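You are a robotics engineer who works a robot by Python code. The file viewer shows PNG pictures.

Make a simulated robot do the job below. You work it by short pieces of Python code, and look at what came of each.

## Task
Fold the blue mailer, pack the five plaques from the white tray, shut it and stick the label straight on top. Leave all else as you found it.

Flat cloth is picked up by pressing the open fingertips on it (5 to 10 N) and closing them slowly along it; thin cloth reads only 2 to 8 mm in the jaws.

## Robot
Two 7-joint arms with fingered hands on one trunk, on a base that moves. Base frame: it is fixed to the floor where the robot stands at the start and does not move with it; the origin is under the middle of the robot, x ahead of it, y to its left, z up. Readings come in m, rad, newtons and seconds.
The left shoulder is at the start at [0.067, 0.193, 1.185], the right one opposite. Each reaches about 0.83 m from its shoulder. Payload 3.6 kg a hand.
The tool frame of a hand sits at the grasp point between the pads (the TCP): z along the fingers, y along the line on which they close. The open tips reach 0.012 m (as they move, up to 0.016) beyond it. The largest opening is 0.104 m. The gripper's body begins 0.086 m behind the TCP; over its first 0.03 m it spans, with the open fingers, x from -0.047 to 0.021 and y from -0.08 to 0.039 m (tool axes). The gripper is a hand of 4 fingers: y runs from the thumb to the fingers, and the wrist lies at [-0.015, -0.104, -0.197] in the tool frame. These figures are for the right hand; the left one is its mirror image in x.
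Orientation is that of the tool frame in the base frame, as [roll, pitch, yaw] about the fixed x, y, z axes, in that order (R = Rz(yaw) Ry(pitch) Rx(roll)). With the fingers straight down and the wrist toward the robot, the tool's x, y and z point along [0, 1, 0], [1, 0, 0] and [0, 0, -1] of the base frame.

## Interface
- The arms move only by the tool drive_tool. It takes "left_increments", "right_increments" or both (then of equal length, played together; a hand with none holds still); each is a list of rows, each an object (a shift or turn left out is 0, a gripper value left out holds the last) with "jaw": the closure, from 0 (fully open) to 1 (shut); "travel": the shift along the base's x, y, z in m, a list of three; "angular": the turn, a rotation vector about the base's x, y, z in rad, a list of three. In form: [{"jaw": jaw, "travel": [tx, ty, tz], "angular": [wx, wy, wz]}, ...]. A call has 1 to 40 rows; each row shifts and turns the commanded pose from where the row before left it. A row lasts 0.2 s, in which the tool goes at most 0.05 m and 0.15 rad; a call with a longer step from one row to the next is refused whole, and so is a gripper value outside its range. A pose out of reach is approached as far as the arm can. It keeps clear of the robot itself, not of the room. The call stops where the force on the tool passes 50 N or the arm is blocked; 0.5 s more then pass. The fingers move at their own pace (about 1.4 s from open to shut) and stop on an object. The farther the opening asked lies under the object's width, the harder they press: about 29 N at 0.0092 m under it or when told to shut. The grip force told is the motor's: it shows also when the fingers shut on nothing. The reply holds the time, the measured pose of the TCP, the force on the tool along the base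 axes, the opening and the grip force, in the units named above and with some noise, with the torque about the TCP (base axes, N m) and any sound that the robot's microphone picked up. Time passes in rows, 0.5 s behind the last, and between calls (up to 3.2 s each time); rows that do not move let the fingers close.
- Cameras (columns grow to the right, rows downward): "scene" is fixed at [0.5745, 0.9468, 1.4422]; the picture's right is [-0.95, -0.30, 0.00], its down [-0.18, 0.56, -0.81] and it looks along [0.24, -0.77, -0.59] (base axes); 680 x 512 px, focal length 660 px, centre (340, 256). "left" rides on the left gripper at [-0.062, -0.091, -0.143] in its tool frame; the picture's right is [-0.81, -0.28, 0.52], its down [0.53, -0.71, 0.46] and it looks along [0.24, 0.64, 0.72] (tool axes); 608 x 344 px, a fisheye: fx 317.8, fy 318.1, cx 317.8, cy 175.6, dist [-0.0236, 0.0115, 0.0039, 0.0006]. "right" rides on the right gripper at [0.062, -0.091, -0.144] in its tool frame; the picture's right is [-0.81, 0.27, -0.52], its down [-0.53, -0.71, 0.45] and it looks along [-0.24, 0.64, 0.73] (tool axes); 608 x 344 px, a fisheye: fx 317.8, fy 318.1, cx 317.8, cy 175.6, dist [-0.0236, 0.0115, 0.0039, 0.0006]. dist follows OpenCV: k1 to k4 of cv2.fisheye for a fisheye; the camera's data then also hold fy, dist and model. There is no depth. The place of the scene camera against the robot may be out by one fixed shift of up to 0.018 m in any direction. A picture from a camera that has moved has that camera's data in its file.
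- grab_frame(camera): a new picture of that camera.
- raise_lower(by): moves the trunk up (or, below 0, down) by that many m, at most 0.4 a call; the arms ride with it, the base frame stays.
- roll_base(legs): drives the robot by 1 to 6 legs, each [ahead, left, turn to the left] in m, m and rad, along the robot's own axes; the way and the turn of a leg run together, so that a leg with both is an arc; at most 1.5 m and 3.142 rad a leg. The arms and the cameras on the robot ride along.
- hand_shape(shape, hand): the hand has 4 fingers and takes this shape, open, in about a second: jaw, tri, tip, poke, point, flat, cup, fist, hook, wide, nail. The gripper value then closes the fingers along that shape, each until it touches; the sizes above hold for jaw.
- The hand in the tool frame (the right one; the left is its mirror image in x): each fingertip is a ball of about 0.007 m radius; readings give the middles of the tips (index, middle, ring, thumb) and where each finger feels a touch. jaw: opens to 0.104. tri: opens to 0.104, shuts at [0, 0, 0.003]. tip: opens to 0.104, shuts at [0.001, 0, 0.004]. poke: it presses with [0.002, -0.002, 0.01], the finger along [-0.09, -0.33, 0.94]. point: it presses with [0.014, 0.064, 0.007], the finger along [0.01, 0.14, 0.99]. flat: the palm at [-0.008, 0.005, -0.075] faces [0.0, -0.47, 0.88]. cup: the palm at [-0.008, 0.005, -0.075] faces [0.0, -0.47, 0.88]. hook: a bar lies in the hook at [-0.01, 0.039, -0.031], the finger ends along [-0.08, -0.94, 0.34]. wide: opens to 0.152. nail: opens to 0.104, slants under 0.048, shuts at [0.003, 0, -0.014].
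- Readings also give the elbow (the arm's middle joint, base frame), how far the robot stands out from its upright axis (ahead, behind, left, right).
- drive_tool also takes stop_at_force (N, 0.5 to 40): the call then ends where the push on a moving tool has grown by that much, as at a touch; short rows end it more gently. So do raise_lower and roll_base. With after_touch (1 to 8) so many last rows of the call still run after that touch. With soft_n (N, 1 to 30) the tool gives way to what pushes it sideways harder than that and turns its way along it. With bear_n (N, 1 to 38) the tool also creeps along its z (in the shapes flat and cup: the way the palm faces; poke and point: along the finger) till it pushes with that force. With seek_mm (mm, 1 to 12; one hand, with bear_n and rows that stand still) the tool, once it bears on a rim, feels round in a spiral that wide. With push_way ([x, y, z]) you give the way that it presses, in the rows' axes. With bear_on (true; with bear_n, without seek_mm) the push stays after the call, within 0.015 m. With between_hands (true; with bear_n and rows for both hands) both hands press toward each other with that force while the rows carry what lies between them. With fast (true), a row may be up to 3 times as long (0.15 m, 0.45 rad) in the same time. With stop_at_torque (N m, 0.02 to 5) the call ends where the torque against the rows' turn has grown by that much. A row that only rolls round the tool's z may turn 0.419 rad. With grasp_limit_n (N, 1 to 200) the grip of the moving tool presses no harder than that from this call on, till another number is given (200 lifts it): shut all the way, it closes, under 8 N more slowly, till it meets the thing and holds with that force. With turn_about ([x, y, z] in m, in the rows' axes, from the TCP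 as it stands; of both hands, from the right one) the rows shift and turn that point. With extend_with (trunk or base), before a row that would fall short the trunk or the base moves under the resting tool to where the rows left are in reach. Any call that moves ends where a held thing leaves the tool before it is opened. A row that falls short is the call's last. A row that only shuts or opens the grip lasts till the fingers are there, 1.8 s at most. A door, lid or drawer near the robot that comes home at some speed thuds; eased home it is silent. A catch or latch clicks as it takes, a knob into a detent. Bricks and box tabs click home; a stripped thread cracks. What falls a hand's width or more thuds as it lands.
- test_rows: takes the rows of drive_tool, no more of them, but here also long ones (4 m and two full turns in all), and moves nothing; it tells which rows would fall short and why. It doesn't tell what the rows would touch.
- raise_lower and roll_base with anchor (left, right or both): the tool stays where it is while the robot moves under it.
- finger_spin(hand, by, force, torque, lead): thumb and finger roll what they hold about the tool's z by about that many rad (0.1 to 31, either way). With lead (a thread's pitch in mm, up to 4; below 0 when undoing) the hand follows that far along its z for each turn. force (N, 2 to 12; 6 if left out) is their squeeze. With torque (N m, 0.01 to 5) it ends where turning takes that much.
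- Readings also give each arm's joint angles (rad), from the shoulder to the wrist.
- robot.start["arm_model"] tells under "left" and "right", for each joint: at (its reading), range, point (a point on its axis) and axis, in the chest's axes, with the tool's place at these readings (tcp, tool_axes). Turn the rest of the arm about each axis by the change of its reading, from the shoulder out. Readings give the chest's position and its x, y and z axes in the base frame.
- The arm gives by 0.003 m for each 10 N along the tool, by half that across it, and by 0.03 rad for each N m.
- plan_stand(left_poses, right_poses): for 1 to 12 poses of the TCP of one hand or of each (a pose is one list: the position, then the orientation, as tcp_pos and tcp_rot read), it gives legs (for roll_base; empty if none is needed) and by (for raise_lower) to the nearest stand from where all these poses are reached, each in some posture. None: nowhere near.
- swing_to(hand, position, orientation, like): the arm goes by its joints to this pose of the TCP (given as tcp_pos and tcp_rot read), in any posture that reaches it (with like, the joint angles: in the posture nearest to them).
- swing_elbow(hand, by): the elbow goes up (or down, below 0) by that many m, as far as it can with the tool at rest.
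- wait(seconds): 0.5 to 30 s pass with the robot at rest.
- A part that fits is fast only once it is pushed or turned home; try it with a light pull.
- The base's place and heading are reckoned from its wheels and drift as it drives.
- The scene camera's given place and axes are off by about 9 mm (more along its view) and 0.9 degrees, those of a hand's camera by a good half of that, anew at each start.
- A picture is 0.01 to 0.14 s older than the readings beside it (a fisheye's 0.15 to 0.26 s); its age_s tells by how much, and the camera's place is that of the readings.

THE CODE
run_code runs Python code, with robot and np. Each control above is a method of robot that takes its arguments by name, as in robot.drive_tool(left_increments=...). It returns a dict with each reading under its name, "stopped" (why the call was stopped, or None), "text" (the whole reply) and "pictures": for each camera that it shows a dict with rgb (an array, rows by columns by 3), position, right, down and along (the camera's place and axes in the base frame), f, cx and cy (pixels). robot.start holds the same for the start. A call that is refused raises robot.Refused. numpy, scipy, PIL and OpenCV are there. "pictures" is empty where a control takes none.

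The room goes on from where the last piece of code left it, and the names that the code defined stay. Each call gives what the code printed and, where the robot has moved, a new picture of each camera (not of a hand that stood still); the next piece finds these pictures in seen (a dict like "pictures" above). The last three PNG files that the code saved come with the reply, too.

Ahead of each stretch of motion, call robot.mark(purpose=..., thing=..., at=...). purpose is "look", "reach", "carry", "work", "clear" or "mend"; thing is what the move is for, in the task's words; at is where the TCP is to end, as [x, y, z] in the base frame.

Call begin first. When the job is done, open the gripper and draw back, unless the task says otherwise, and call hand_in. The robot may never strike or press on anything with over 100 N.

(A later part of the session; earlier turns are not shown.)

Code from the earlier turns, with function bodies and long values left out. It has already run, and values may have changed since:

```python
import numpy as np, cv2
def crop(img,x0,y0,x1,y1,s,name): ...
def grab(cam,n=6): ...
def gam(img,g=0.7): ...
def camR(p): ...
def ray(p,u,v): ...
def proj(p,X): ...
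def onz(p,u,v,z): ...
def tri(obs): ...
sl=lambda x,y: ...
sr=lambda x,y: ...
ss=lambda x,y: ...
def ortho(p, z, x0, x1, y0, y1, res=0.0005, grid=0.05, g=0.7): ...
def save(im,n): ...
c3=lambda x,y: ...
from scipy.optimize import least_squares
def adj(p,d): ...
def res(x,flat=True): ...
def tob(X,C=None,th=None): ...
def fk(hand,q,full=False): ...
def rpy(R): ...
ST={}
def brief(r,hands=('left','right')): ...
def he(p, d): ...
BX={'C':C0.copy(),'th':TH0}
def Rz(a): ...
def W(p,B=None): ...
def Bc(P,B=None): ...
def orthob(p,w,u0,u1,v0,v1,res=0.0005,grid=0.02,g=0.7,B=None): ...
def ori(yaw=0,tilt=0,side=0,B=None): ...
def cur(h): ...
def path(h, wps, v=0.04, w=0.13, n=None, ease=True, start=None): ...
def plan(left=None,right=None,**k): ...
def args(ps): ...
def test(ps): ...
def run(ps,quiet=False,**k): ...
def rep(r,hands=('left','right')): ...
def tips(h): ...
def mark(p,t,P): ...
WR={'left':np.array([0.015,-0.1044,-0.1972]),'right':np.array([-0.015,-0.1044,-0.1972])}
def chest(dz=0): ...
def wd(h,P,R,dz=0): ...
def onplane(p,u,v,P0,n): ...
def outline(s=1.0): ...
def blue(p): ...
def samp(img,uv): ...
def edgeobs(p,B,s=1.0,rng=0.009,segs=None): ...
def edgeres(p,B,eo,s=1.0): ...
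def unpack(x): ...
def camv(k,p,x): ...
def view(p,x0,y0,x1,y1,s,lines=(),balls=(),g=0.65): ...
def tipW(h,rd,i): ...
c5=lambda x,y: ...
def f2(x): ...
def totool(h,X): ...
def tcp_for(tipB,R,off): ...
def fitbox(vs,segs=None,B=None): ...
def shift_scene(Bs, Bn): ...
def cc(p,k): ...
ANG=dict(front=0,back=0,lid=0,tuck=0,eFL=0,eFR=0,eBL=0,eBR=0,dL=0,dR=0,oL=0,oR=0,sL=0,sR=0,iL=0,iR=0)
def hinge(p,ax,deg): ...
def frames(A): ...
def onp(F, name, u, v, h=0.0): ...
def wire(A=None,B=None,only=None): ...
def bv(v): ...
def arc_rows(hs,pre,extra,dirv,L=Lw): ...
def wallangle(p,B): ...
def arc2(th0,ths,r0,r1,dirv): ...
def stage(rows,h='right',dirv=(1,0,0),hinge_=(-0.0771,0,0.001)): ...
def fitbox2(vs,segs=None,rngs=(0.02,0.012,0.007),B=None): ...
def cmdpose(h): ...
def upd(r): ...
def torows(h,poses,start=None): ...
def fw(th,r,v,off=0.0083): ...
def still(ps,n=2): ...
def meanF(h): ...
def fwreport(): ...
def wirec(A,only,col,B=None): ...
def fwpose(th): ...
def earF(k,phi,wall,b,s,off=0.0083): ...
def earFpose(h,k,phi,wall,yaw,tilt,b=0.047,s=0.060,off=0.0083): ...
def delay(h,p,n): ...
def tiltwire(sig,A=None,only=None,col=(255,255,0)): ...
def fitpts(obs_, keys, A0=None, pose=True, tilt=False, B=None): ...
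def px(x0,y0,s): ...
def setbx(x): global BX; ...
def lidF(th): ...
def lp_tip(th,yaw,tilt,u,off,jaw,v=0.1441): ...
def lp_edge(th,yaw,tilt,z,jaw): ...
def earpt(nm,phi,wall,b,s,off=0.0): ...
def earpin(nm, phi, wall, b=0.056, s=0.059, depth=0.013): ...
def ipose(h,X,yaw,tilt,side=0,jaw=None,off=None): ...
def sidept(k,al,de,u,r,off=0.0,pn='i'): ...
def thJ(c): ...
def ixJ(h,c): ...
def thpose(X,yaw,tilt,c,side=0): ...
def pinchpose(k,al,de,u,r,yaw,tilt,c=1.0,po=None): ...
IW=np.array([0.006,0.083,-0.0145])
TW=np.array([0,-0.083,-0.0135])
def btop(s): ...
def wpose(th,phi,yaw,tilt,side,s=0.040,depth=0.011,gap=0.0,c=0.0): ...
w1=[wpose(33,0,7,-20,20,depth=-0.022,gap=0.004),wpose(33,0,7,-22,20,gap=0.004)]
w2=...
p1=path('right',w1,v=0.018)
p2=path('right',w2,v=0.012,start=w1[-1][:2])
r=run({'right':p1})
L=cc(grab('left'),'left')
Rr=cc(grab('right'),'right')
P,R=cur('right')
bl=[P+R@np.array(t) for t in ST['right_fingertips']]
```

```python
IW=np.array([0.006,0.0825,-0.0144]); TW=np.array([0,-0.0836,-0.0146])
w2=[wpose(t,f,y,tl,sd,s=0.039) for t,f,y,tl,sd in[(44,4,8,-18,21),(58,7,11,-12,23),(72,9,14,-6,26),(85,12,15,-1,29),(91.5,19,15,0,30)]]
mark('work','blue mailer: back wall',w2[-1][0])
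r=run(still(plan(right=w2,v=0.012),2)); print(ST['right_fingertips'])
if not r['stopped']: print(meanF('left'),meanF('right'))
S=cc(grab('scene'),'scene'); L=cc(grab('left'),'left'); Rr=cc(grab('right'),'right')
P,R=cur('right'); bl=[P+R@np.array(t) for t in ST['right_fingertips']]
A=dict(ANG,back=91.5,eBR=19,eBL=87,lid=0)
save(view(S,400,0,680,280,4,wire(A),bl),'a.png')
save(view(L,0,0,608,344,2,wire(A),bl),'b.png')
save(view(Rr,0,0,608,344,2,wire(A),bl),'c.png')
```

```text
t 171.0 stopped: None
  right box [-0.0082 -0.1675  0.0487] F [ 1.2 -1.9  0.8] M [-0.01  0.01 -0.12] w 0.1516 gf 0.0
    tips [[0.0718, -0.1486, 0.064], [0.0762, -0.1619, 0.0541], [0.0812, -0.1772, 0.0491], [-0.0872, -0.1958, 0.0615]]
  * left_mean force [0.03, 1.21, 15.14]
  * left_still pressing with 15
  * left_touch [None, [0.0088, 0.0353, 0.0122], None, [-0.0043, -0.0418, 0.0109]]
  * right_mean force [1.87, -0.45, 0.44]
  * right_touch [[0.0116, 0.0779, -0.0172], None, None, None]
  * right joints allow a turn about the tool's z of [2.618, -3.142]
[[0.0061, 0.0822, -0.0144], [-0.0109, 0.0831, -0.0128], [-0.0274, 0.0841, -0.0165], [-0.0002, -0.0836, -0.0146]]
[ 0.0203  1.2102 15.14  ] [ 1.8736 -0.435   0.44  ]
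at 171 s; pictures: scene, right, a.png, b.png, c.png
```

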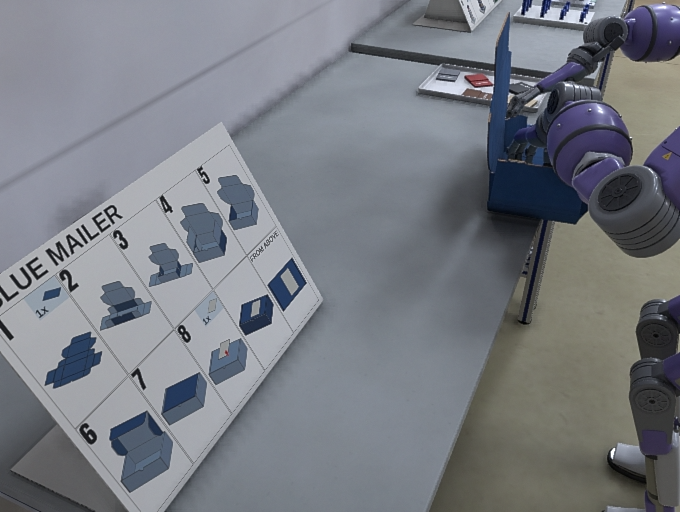

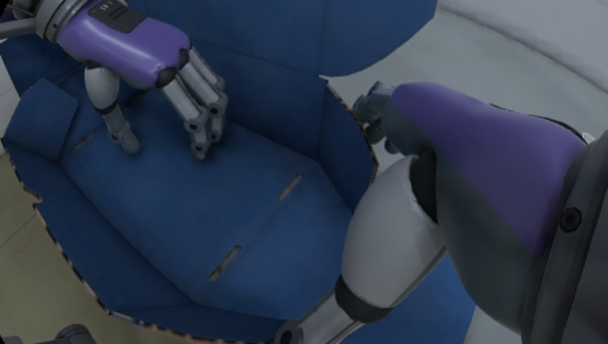

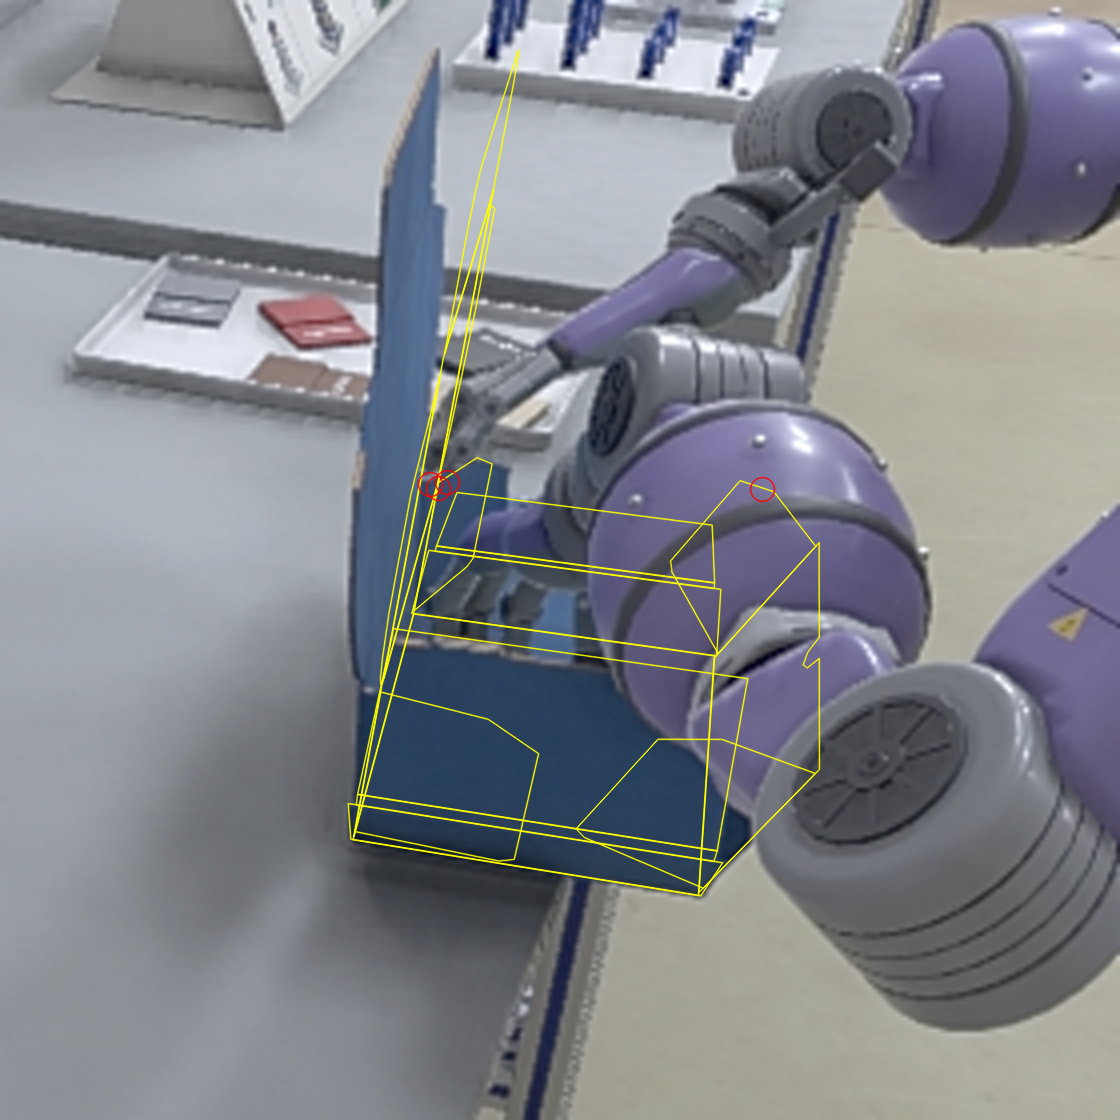

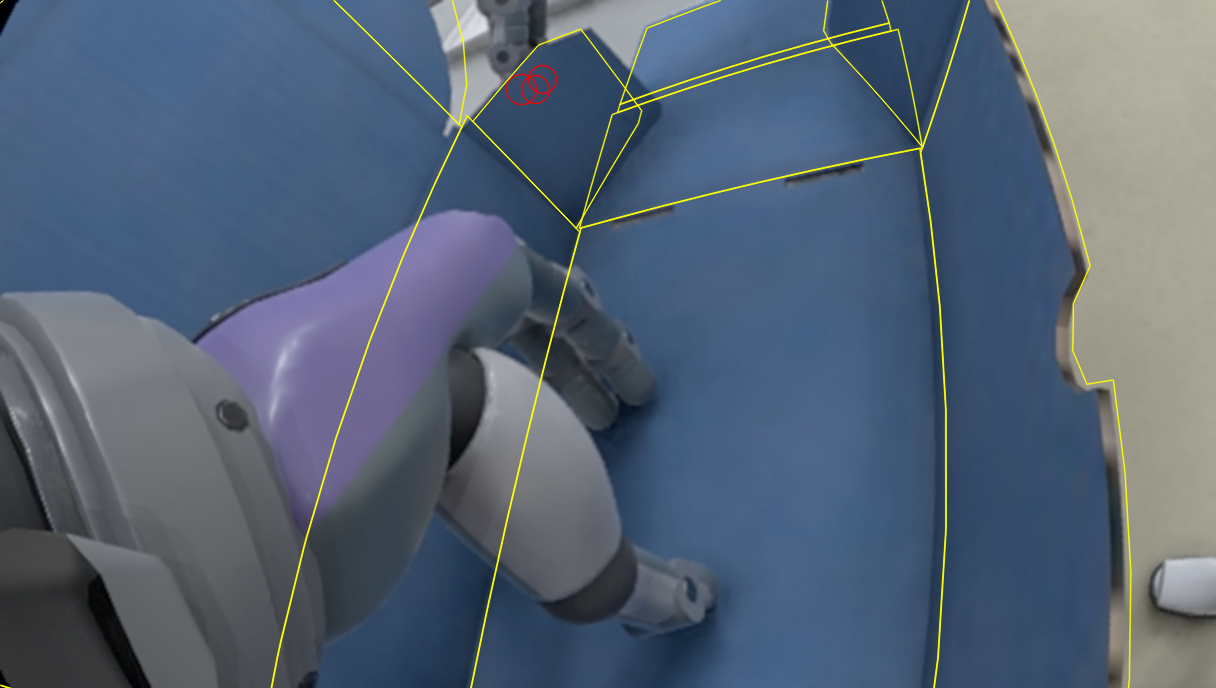

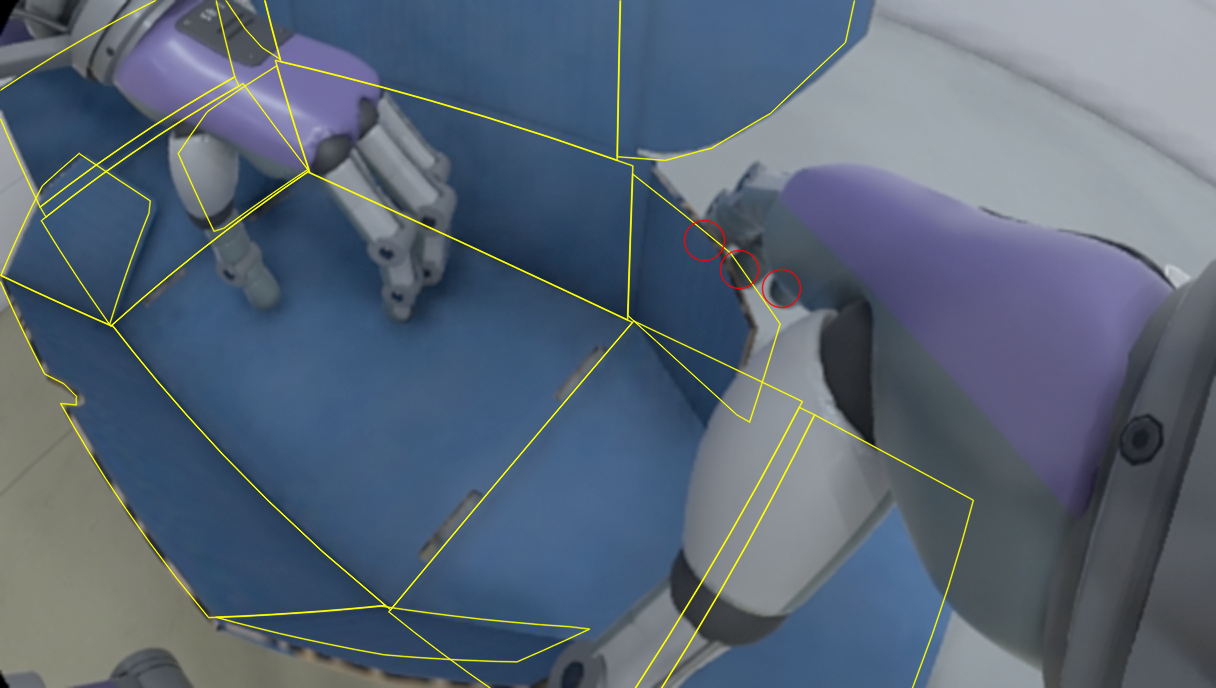

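```python
save(view(Rr,60,40,420,344,4),'c.png'); save(view(L,190,0,520,130,4),'b.png')
```

```text
at 171 s; pictures: c.png, b.png
```

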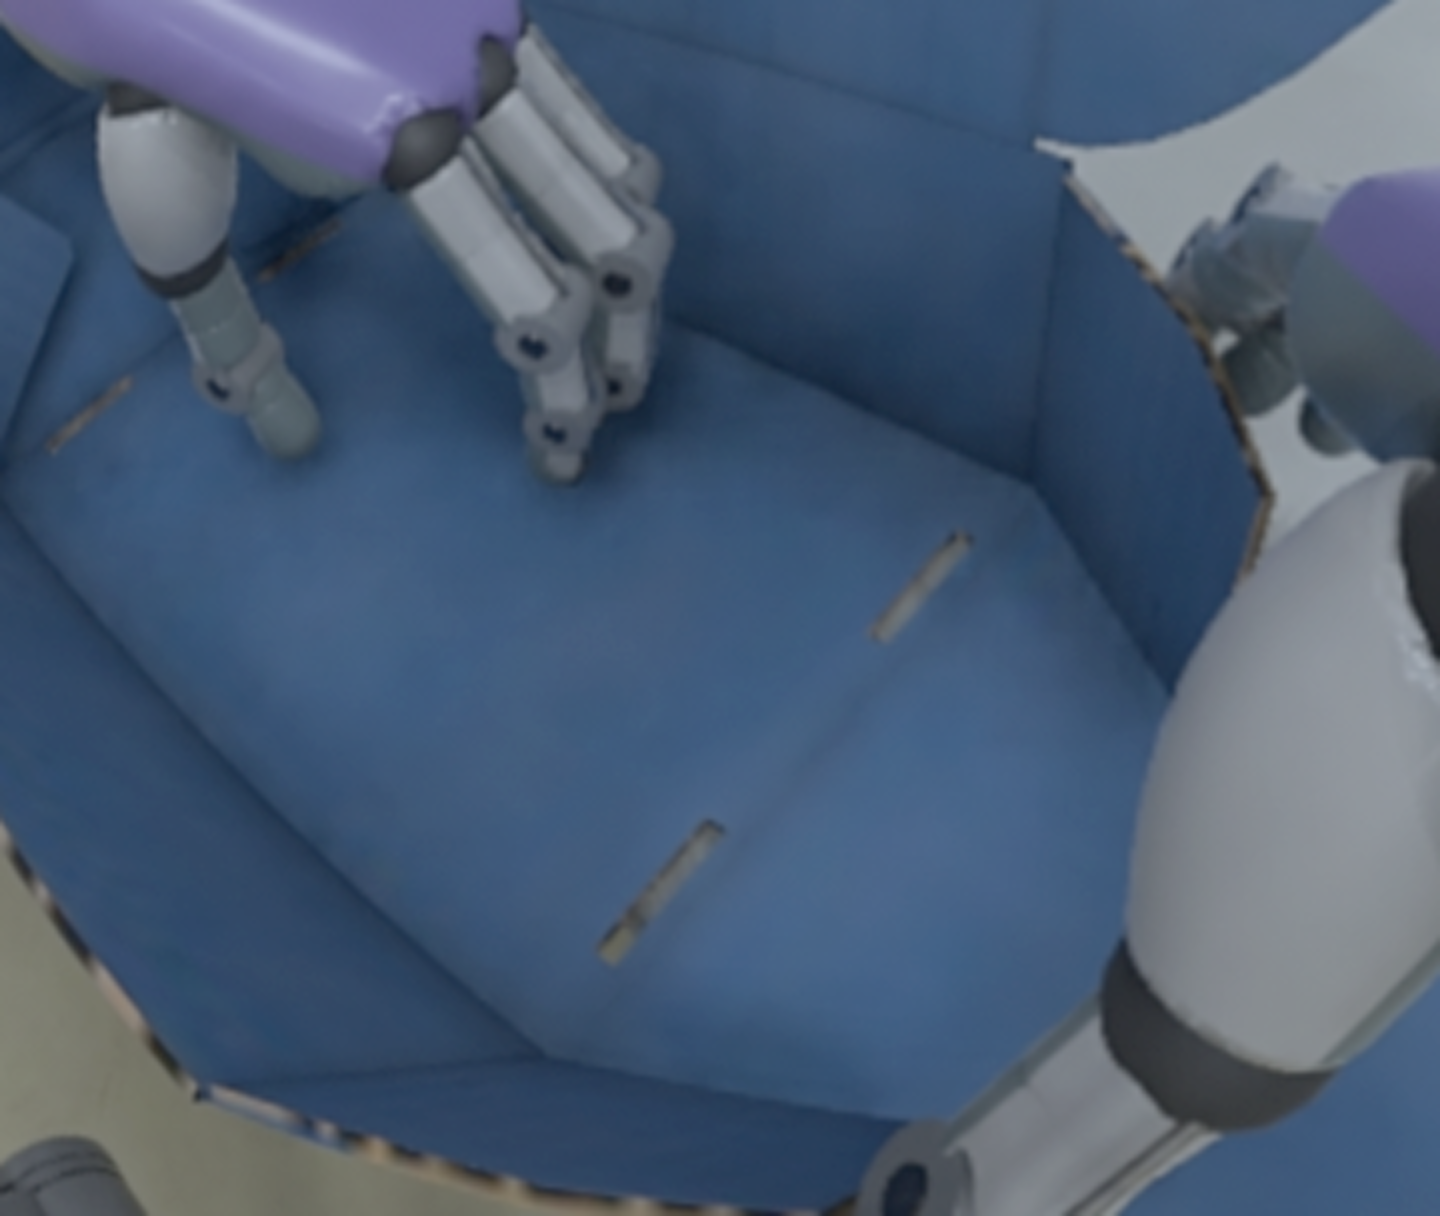

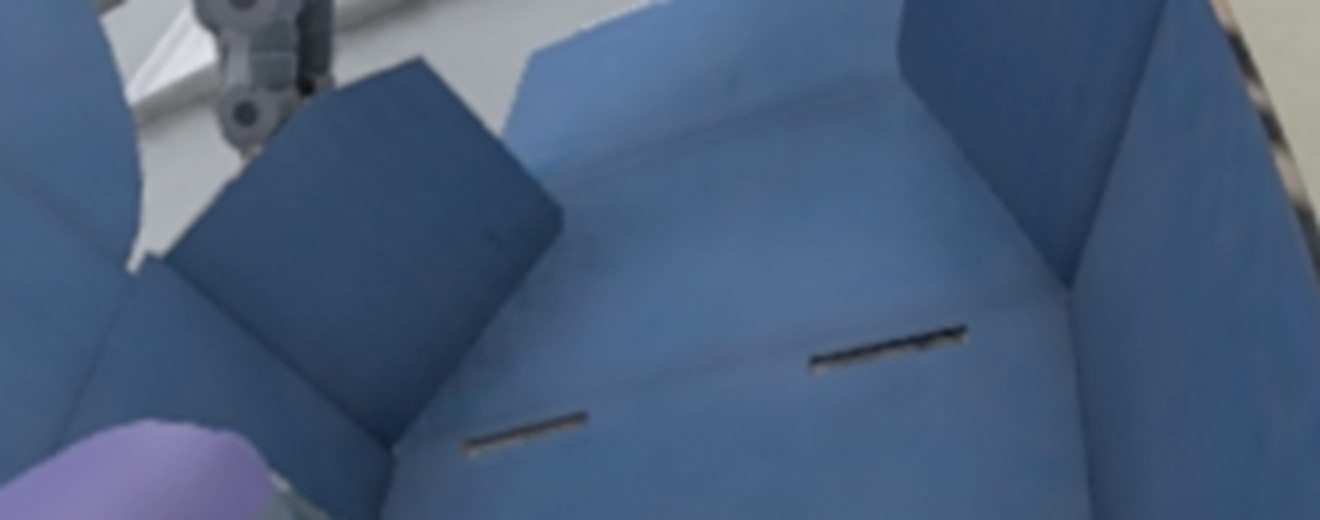

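```python
a=px(190,0,4);b=px(60,40,4);c=px(400,0,4)
ob=[(L,'lid',(0.1588,-0.111),a(132,274)),(L,'eBR',(0.1395,-0.1905),a(419,57)),(L,'eBR',(0.0835,-0.1905),a(562,208)),(L,'back',(0.079,-0.1175),a(393,447)),(L,'base',(0.041,-0.114),a(525,433)),(L,'base',(-0.041,-0.114),a(889,349)),(L,'front',(-0.079,-0.1175),a(1070,288)),(L,'eFR',(-0.081,-0.184),a(902,76)),
(Rr,'lid',(0.1588,-0.111),b(1036,144)),(Rr,'eBR',(0.1395,-0.1905),b(1270,494)),(Rr,'back',(0.079,-0.1175),b(1032,484)),(Rr,'base',(0.041,-0.114),b(922,587)),(Rr,'base',(-0.041,-0.114),b(661,892)),(Rr,'front',(-0.157,-0.1175),b(198,1096)),(Rr,'base',(-0.041,0.114),b(91,414)),(Rr,'front',(-0.079,-0.1175),b(548,1056)),
(S,'dL',(0.278,0.18),c(357,452)),(S,'base',(0.0775,0.12),c(353,840)),(S,'base',(-0.0775,0.12),c(700,895)),(S,'dR',(0.278,-0.18),c(443,207))]
x=fitpts(ob,['back','lid','eBR','front','eFR'],dict(ANG,back=85,eBR=30,eFR=25))
A=dict(ANG,**dict(zip(['back','lid','eBR','front','eFR'],x[4:])))
print([earpt('eFR',A['eFR'],A['front'],b_,s_).round(4).tolist() for b_,s_ in[(0.062,0.073),(0.074,0.0485),(0.075,0.03),(0.006,0.073)]])
save(view(Rr,0,0,608,344,2,wire(A),bl),'c.png')
```

```text
du dv [ 0.0011 -0.0031] yaw 0.21 tilt -0.00 {'back': 85.5, 'lid': -0.9, 'eBR': 34.2, 'front': 61.8, 'eFR': 27.3} res [0.2, -3.6, -0.2, -2.7, 0.1, 0.0, -0.0, 1.4, 0.4, -0.2, 0.3, -0.9, 0.8, 0.3, 0.0, 0.2, 0.3, -1.4, -0.1, -0.7, -0.4, -2.0, 0.1, -0.8, 1.0, -0.9, -0.2, -0.1, 0.1, 1.2, -0.5, 0.1, -0.9, 8.5, -0.2, -0.9, -0.7, -0.9, 0.7, -0.9]
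[[-0.0769, -0.1814, 0.0709], [-0.0924, -0.1598, 0.0761], [-0.1003, -0.1434, 0.073], [-0.0506, -0.1814, 0.0218]]
at 171 s; pictures: c.png
```

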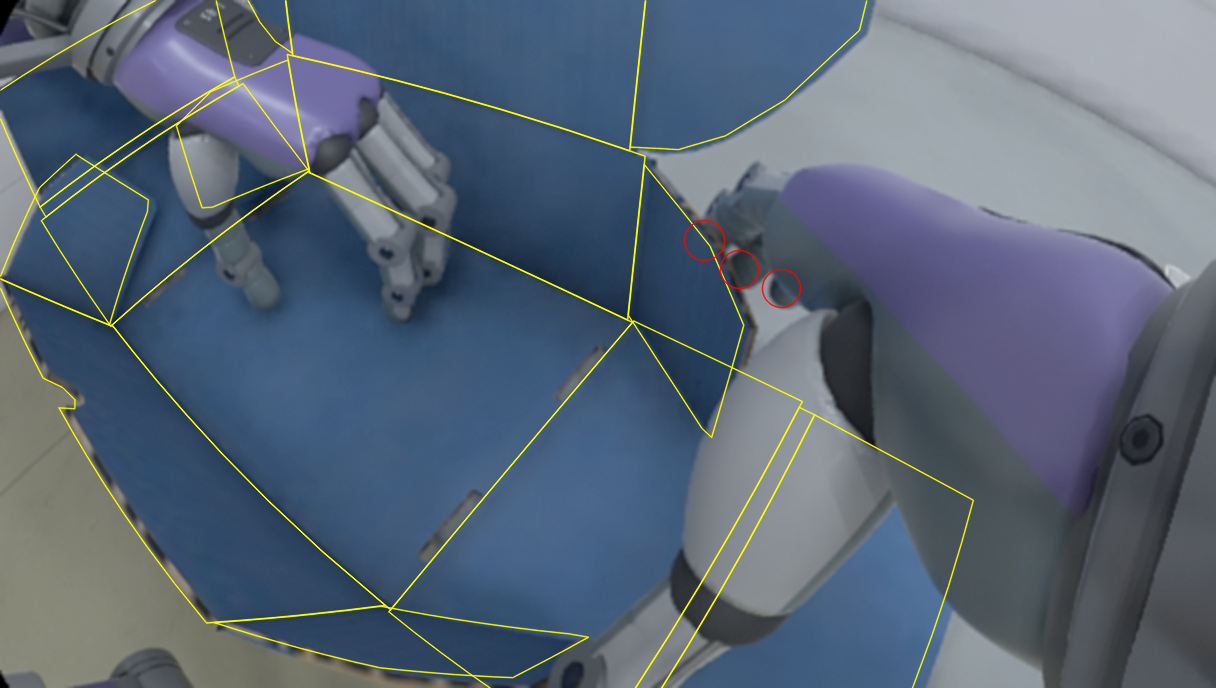

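```python
setbx(x); ANG.update(back=x[4],lid=x[5],eBR=x[6],front=x[7],eFR=x[8],eBL=87)
print(tips('right'))
def two_pt(I,T,side,c=0.0):
    I=np.array(I);d=np.array(T)-I;d/=np.linalg.norm(d)
    f=lambda y:Rz(BX['th']).T@ori(y[0],y[1],side)@(TW-IW)/np.linalg.norm(TW-IW)-d
    y=least_squares(f,[0.,0.]).x; R=ori(y[0],y[1],side); return (tcp_for(I,R,IW),R,c)
w3=[two_pt(I,T,s_) for I,T,s_ in[((0.0715,-0.146,0.065),(-0.091,-0.178,0.066),26),((0.0725,-0.144,0.066),(-0.092,-0.159,0.066),19),((0.075,-0.142,0.066),(-0.090,-0.143,0.062),11),((0.0785,-0.141,0.066),(-0.087,-0.137,0.055),5)]]
for P,R,j in w3: print(Bc(P+R@IW),Bc(P+R@TW),round(wd('right',P,R),3))
ps=still(plan(right=w3,v=0.006,w=0.06),3)
if 'every row' in test(ps):
    mark('work','blue mailer: hold front and back walls upright',w3[-1][0])
    r=run(ps); print(ST['right_fingertips'])
    if not r['stopped']: print(meanF('left'),meanF('right'))
    S=cc(grab('scene'),'scene'); L=cc(grab('left'),'left'); Rr=cc(grab('right'),'right')
    P,R=cur('right'); bl=[P+R@np.array(t) for t in ST['right_fingertips']]
    A=dict(ANG,back=87,eBR=30,front=90,eFR=38,eFL=87)
    save(view(S,400,0,680,280,4,wire(A),bl),'a.png')
    save(view(L,0,0,608,344,2,wire(A),bl),'b.png')
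    save(view(Rr,0,0,608,344,2,wire(A),bl),'c.png')
```

```text
{'C': array([ 0.5402, -0.2527]), 'th': np.float64(-0.004327425847610911)} -0.24794323722392816
[[ 0.0702 -0.1458  0.064 ]
 [ 0.0745 -0.1591  0.0541]
 [ 0.0795 -0.1745  0.0491]
 [-0.089  -0.1924  0.0615]]
[ 0.0715 -0.146   0.065 ] [-0.0916 -0.1781  0.066 ] 0.337
[ 0.0725 -0.144   0.066 ] [-0.093  -0.1591  0.066 ] 0.307
[ 0.075 -0.142  0.066] [-0.0912 -0.143   0.062 ] 0.287
[ 0.0785 -0.141   0.066 ] [-0.0873 -0.137   0.055 ] 0.282
{'right': 14} every row is in reach
right fingertips at the last pose, as now bent (base frame): [[0.618, -0.395, 0.846], [0.617, -0.412, 0.844], [0.617, -0.428, 0.846], [0.451, -0.391, 0.836]]
t 174.4 stopped: None
  right box [-0.0046 -0.1433  0.0477] F [ 0.1 -2.1  1. ] M [ 0.08  0.03 -0.03] w 0.1519 gf 0.1
    tips [[0.0775, -0.1426, 0.0679], [0.077, -0.1595, 0.0644], [0.077, -0.1763, 0.0667], [-0.0872, -0.1283, 0.0586]]
  * left_mean force [-0.03, 1.73, 15.08]
  * left_still pressing with 15
  * left_touch [None, [0.0078, 0.0348, 0.0125], None, [-0.0063, -0.0395, 0.0115]]
  * right_mean force [2.08, -8.16, 12.11]
  * right_touch [[0.0118, 0.0755, -0.0267], None, None, [0.0155, -0.0587, -0.0274]]
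  * right joints allow a turn about the tool's z of [1.571, -4.363]
[[0.0063, 0.083, -0.0148], [-0.0109, 0.0831, -0.0128], [-0.0274, 0.0841, -0.0165], [0.0121, -0.0825, -0.0148]]
[-0.0375  1.7299 15.08  ] [ 2.1153 -8.1509 12.11  ]
at 175 s; pictures: scene, right, a.png, b.png, c.png
```

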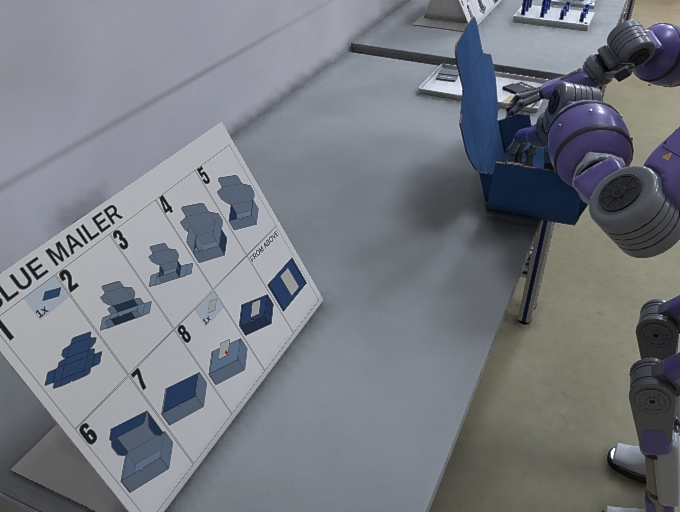

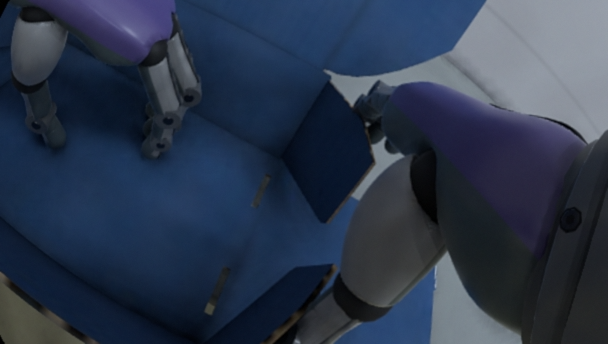

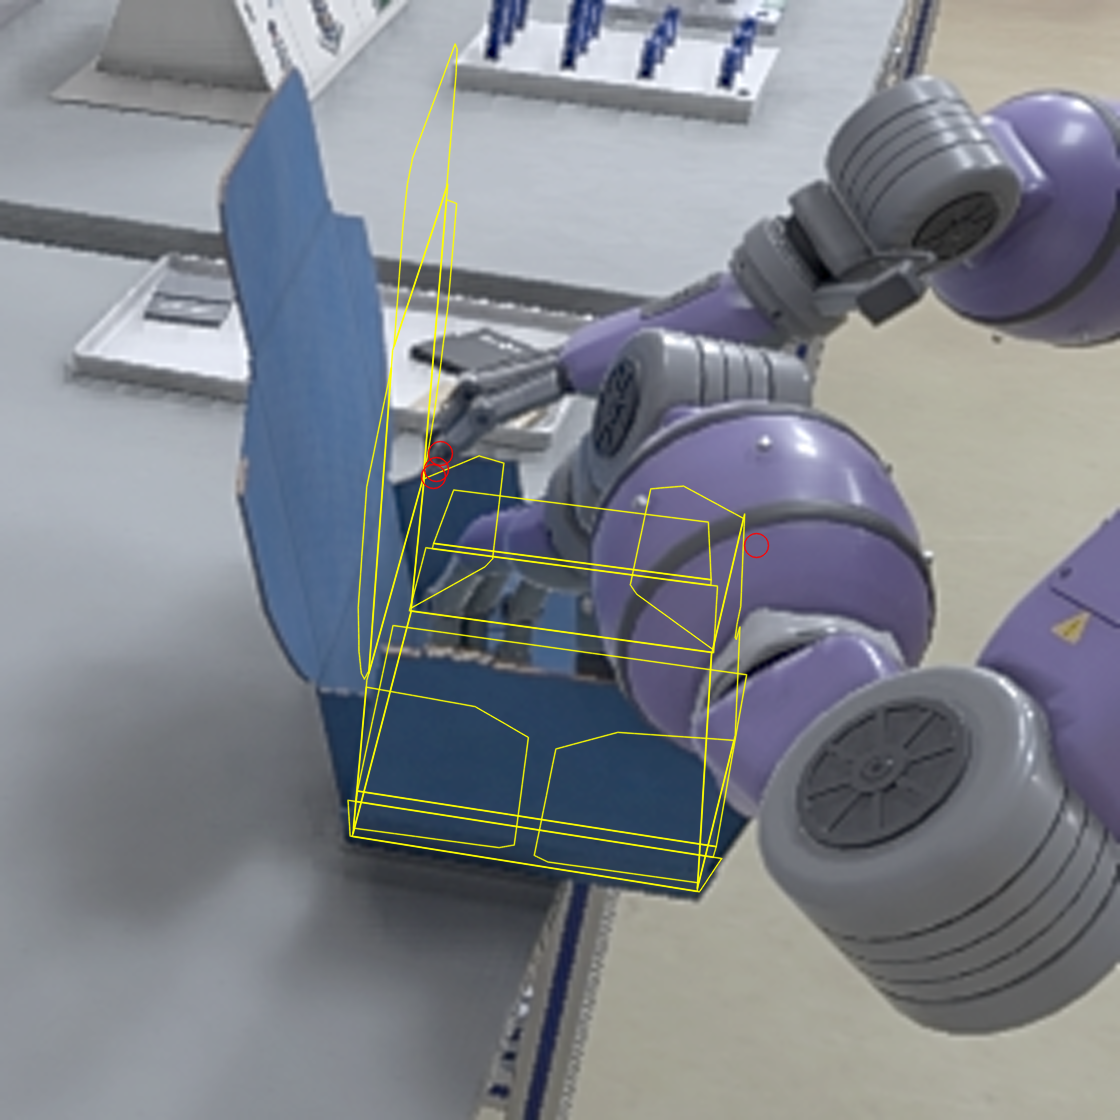

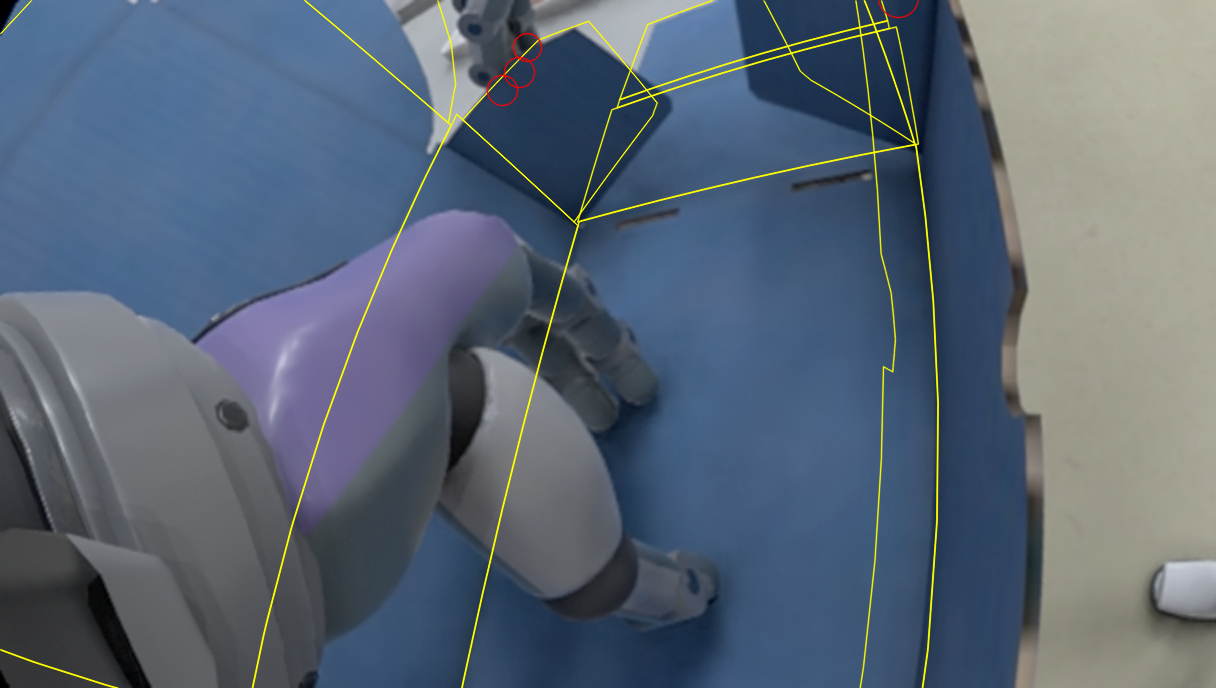

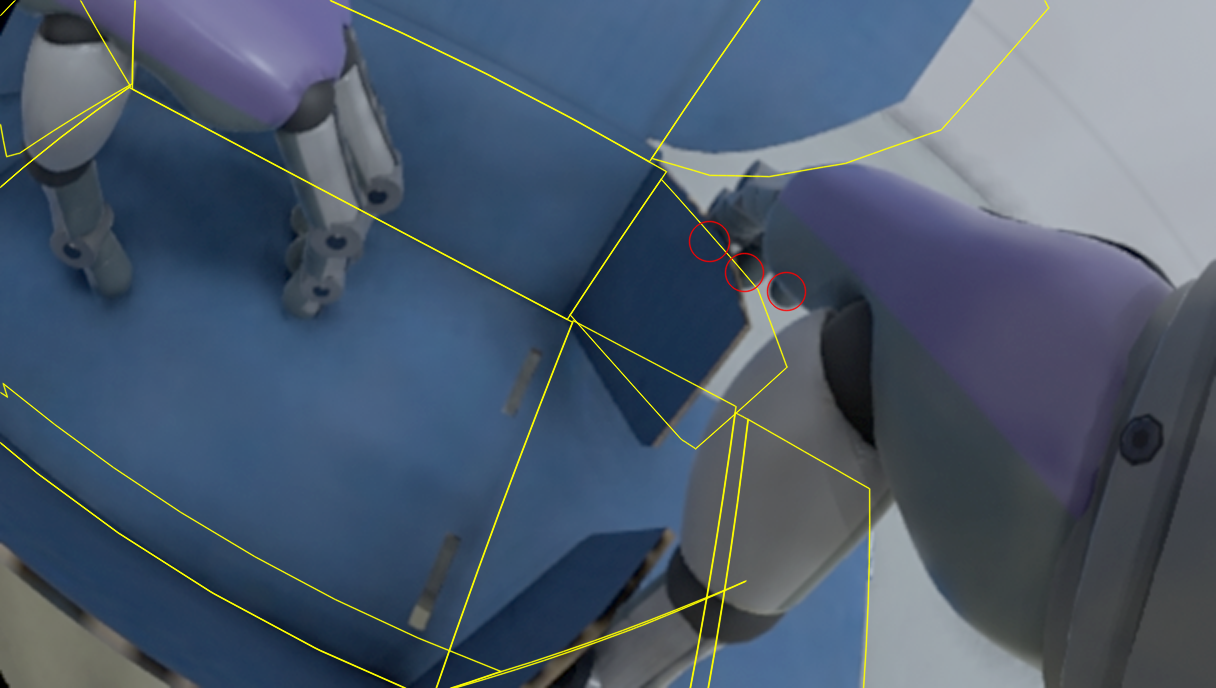

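```python
a=px(0,0,2);c=px(400,0,4)
ob=[(L,'base',(0.041,-0.114),a(648,219)),(L,'base',(-0.041,-0.114),a(832,181)),(L,'lid',(0.1588,-0.111),a(431,152)),(L,'front',(-0.157,0.011),a(1034,415)),(L,'eBR',(0.1395,-0.1905),a(577,28)),(L,'eFR',(-0.081,-0.184),a(755,98)),
(Rr,'base',(0.041,-0.114),a(523,382)),(Rr,'base',(-0.041,-0.114),a(435,582)),(Rr,'lid',(0.1588,-0.111),a(648,140)),(Rr,'eBR',(0.1395,-0.1905),a(748,322)),(Rr,'eFR',(-0.1395,-0.1905),a(669,532)),
(S,'base',(0.0775,0.12),c(349,843)),(S,'base',(-0.0775,0.12),c(697,899)),(S,'dR',(0.278,-0.18),c(362,218))]
x=fitpts(ob,['back','eBR','front','eFR'],dict(ANG,back=74,eBR=50,eFR=65,front=73))
setbx(x); print(tips('right'),tips('left'))
RC=np.array([-0.0274,0.081,-0.032]); RG=np.array([-0.0274,0.0841,-0.0165])
def bar(th,yaw,tilt,side=78,s=0.040,gap=0.0,phi=71):
    R=ori(yaw,tilt,side); return (tcp_for(earpt('eBR',phi,th,btop(s)+0.008+gap,s),R,RC),R,0.0)
w4=[two_pt(I,T,s_) for I,T,s_ in[((0.088,-0.127,0.068),(-0.078,-0.127,0.065),12),((0.097,-0.103,0.067),(-0.069,-0.103,0.065),17),((0.102,-0.083,0.066),(-0.064,-0.082,0.065),20)]]
w5=[two_pt((0.098,-0.122,0.074),(-0.068,-0.125,0.074),24),two_pt((0.108,-0.146,0.108),(-0.058,-0.15,0.106),42),bar(33,4,0,70,gap=0.022),bar(33,4,0,78,gap=0.006)]
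w6=[bar(t,y,tl,gap=g) for t,y,tl,g in[(35,4,0,0),(48,5,1,-0.001),(62,7,2,-0.0015),(76,9,3,-0.0015),(90,10,6,-0.0015)]]
w7=[bar(90,10,18,gap=-0.0015),bar(89,0,20,gap=-0.0015),bar(87,-14,20,gap=-0.0015)]
TM=np.array([0,-0.046,-0.057])
for P,R,j in w4+w5+w6+w7: print('idx',Bc(P+R@IW),'ring',Bc(P+R@RG),'thumb',Bc(P+R@TW),'mcp',Bc(P+R@TM),'wr',Bc(P+R@WR['right']),round(wd('right',P,R),3))
p4=path('right',w4,v=0.012); p5=path('right',w5,v=0.025,start=w4[-1][:2]); p6=path('right',w6+w7,v=0.02,start=w5[-1][:2]); test({'right':p4+p5+p6})
```

```text
du dv [0.0011 0.005 ] yaw -1.57 tilt -0.00 {'back': 72.4, 'eBR': 54.8, 'front': 71.3, 'eFR': 65.2} res [-1.4, 0.7, -0.9, 1.5, -3.0, -1.9, 0.9, -2.2, -2.3, -2.3, 5.1, -0.1, -1.3, -0.3, -1.7, -0.9, 1.0, -0.1, -1.0, 1.4, -0.4, -1.3, -1.7, -1.3, -2.6, -0.3, 0.2, -1.1]
{'C': array([ 0.5413, -0.2477]), 'th': np.float64(-0.031647342453613184)} -1.8132591553972306
[[ 0.0804 -0.1454  0.0679]
 [ 0.0803 -0.1624  0.0644]
 [ 0.0808 -0.1792  0.0667]
 [-0.0846 -0.1356  0.0586]] [[ 0.0202 -0.031   0.0088]
 [ 0.0348 -0.0219  0.0087]
 [ 0.0503 -0.014   0.0117]
 [-0.0132  0.0311  0.0085]]
idx [ 0.088 -0.127  0.068] ring [ 0.0885 -0.1601  0.0631] thumb [-0.0782 -0.127   0.065 ] mcp [-0.0414 -0.1371  0.1069] wr [-0.1029 -0.1788  0.2402] 0.291
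idx [ 0.097 -0.103  0.067] ring [ 0.0975 -0.1356  0.0592] thumb [-0.0692 -0.103   0.065 ] mcp [-0.0322 -0.1167  0.1056] wr [-0.0928 -0.1699  0.2352] 0.302
idx [ 0.102 -0.083  0.066] ring [ 0.1023 -0.1151  0.0565] thumb [-0.0642 -0.082   0.065 ] mcp [-0.027  -0.098   0.1046] wr [-0.0872 -0.1577  0.2316] 0.308
idx [ 0.098 -0.122  0.074] ring [ 0.099  -0.1534  0.0623] thumb [-0.0682 -0.125   0.074 ] mcp [-0.0303 -0.1428  0.1122] wr [-0.0881 -0.2127  0.235 ] 0.311
idx [ 0.108 -0.146  0.108] ring [ 0.1093 -0.1722  0.0872] thumb [-0.0581 -0.15    0.106 ] mcp [-0.0203 -0.1785  0.1371] wr [-0.078  -0.2833  0.2319] 0.341
idx [ 0.1433 -0.1018  0.1143] ring [ 0.1459 -0.1151  0.0837] thumb [-0.0222 -0.1157  0.1088] mcp [ 0.0181 -0.1528  0.1233] wr [-0.0306 -0.2934  0.1571] 0.421
idx [ 0.1303 -0.1056  0.1093] ring [ 0.1325 -0.1145  0.0771] thumb [-0.0353 -0.1186  0.1035] mcp [ 0.0051 -0.1574  0.1123] wr [-0.0434 -0.3014  0.1268] 0.433
idx [ 0.1226 -0.1056  0.1077] ring [ 0.1248 -0.1145  0.0755] thumb [-0.043  -0.1186  0.1019] mcp [-0.0026 -0.1574  0.1107] wr [-0.0511 -0.3014  0.1252] 0.429
idx [ 0.1023 -0.1057  0.1153] ring [ 0.1052 -0.1144  0.0831] thumb [-0.0629 -0.1216  0.1065] mcp [-0.022  -0.1596  0.116 ] wr [-0.0682 -0.3045  0.1295] 0.416
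idx [ 0.0792 -0.1058  0.1187] ring [ 0.083  -0.1144  0.0865] thumb [-0.0851 -0.1274  0.107 ] mcp [-0.0431 -0.164   0.1172] wr [-0.0844 -0.3104  0.1296] 0.407
idx [ 0.0563 -0.106   0.1172] ring [ 0.0609 -0.1143  0.085 ] thumb [-0.107  -0.1333  0.1026] mcp [-0.0639 -0.1685  0.1134] wr [-0.1003 -0.3162  0.1248] 0.403
idx [ 0.0338 -0.1063  0.1104] ring [ 0.0402 -0.1143  0.0785] thumb [-0.1281 -0.1363  0.0872] mcp [-0.085  -0.1708  0.0999] wr [-0.1193 -0.3193  0.1082] 0.405
idx [ 0.0278 -0.1073  0.1094] ring [ 0.0407 -0.1142  0.0793] thumb [-0.1257 -0.1359  0.0526] mcp [-0.086  -0.171   0.0726] wr [-0.1207 -0.3195  0.0683] 0.434
idx [ 0.0324 -0.1057  0.1098] ring [ 0.0449 -0.1147  0.0801] thumb [-0.1217 -0.1071  0.0475] mcp [-0.0894 -0.1486  0.0687] wr [-0.1492 -0.2888  0.0623] 0.414
idx [ 0.0413 -0.1043  0.111 ] ring [ 0.0513 -0.1161  0.0813] thumb [-0.1085 -0.0684  0.0487] mcp [-0.0872 -0.1165  0.0699] wr [-0.1792 -0.2381  0.0635] 0.386
{'right': 28} every row is in reach
right fingertips at the last pose, as now bent (base frame): [[0.581, -0.354, 0.894], [0.586, -0.358, 0.878], [0.59, -0.366, 0.864], [0.43, -0.314, 0.831]]
at 175 s; pictures: scene
```

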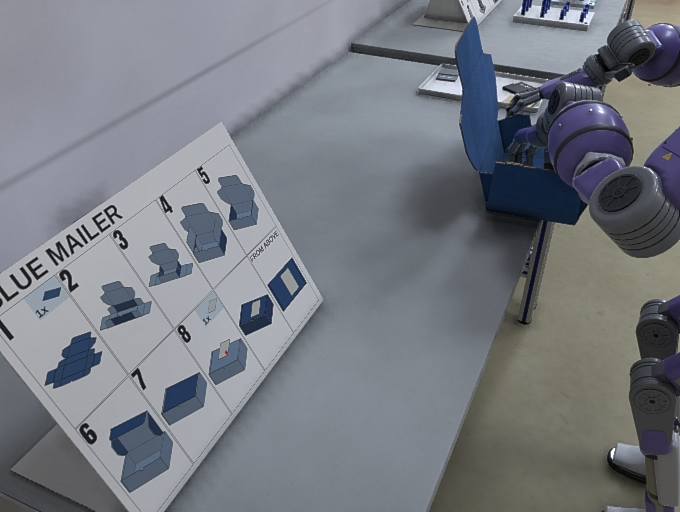

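```python
mark('work','blue mailer: right ears',w4[-1][0])
r=run(still({'right':p4},2),stop_at_force=7); print(ST['right_fingertips'])
if not r['stopped']: print(meanF('left'),meanF('right'))
S=cc(grab('scene'),'scene'); L=cc(grab('left'),'left'); Rr=cc(grab('right'),'right')
P,R=cur('right'); bl=[P+R@np.array(t) for t in ST['right_fingertips']]
A=dict(ANG,back=35,eBR=135,front=62,eFR=135,eBL=71,eFL=71)
save(view(L,0,0,608,344,2,wire(A),bl),'b.png')
save(view(Rr,0,0,608,344,2,wire(A),bl),'c.png')
```

```text
t 178.8 stopped: None
  right box [ 0.0203 -0.0816  0.0516] F [ 0.9 -1.3  0.6] M [ 0.   -0.01  0.05] w 0.1519 gf 0.1
    tips [[0.1033, -0.084, 0.0675], [0.1027, -0.0994, 0.0598], [0.1031, -0.1162, 0.0576], [-0.0648, -0.0843, 0.0677]]
  * left_mean force [1.16, 0.12, 15.1]
  * left_still pressing with 15
  * left_touch [[-0.0098, 0.0358, 0.0118], [0.0085, 0.0324, 0.0114], None, [-0.0017, -0.0355, 0.0112]]
  * right_mean force [-0.23, -2.0, 0.87]
  * right_touch [[0.0097, 0.0885, -0.0095], None, None, [0.0036, -0.0895, -0.0128]]
  * right joints allow a turn about the tool's z of [0.873, -4.014]
[[0.0063, 0.083, -0.0148], [-0.0109, 0.0831, -0.0128], [-0.0274, 0.0841, -0.0165], [-0.0003, -0.0849, -0.0171]]
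[ 1.1556  0.1566 15.1   ] [-0.1666 -2.0063  0.87  ]
at 179 s; pictures: scene, right, left, b.png, c.png
```

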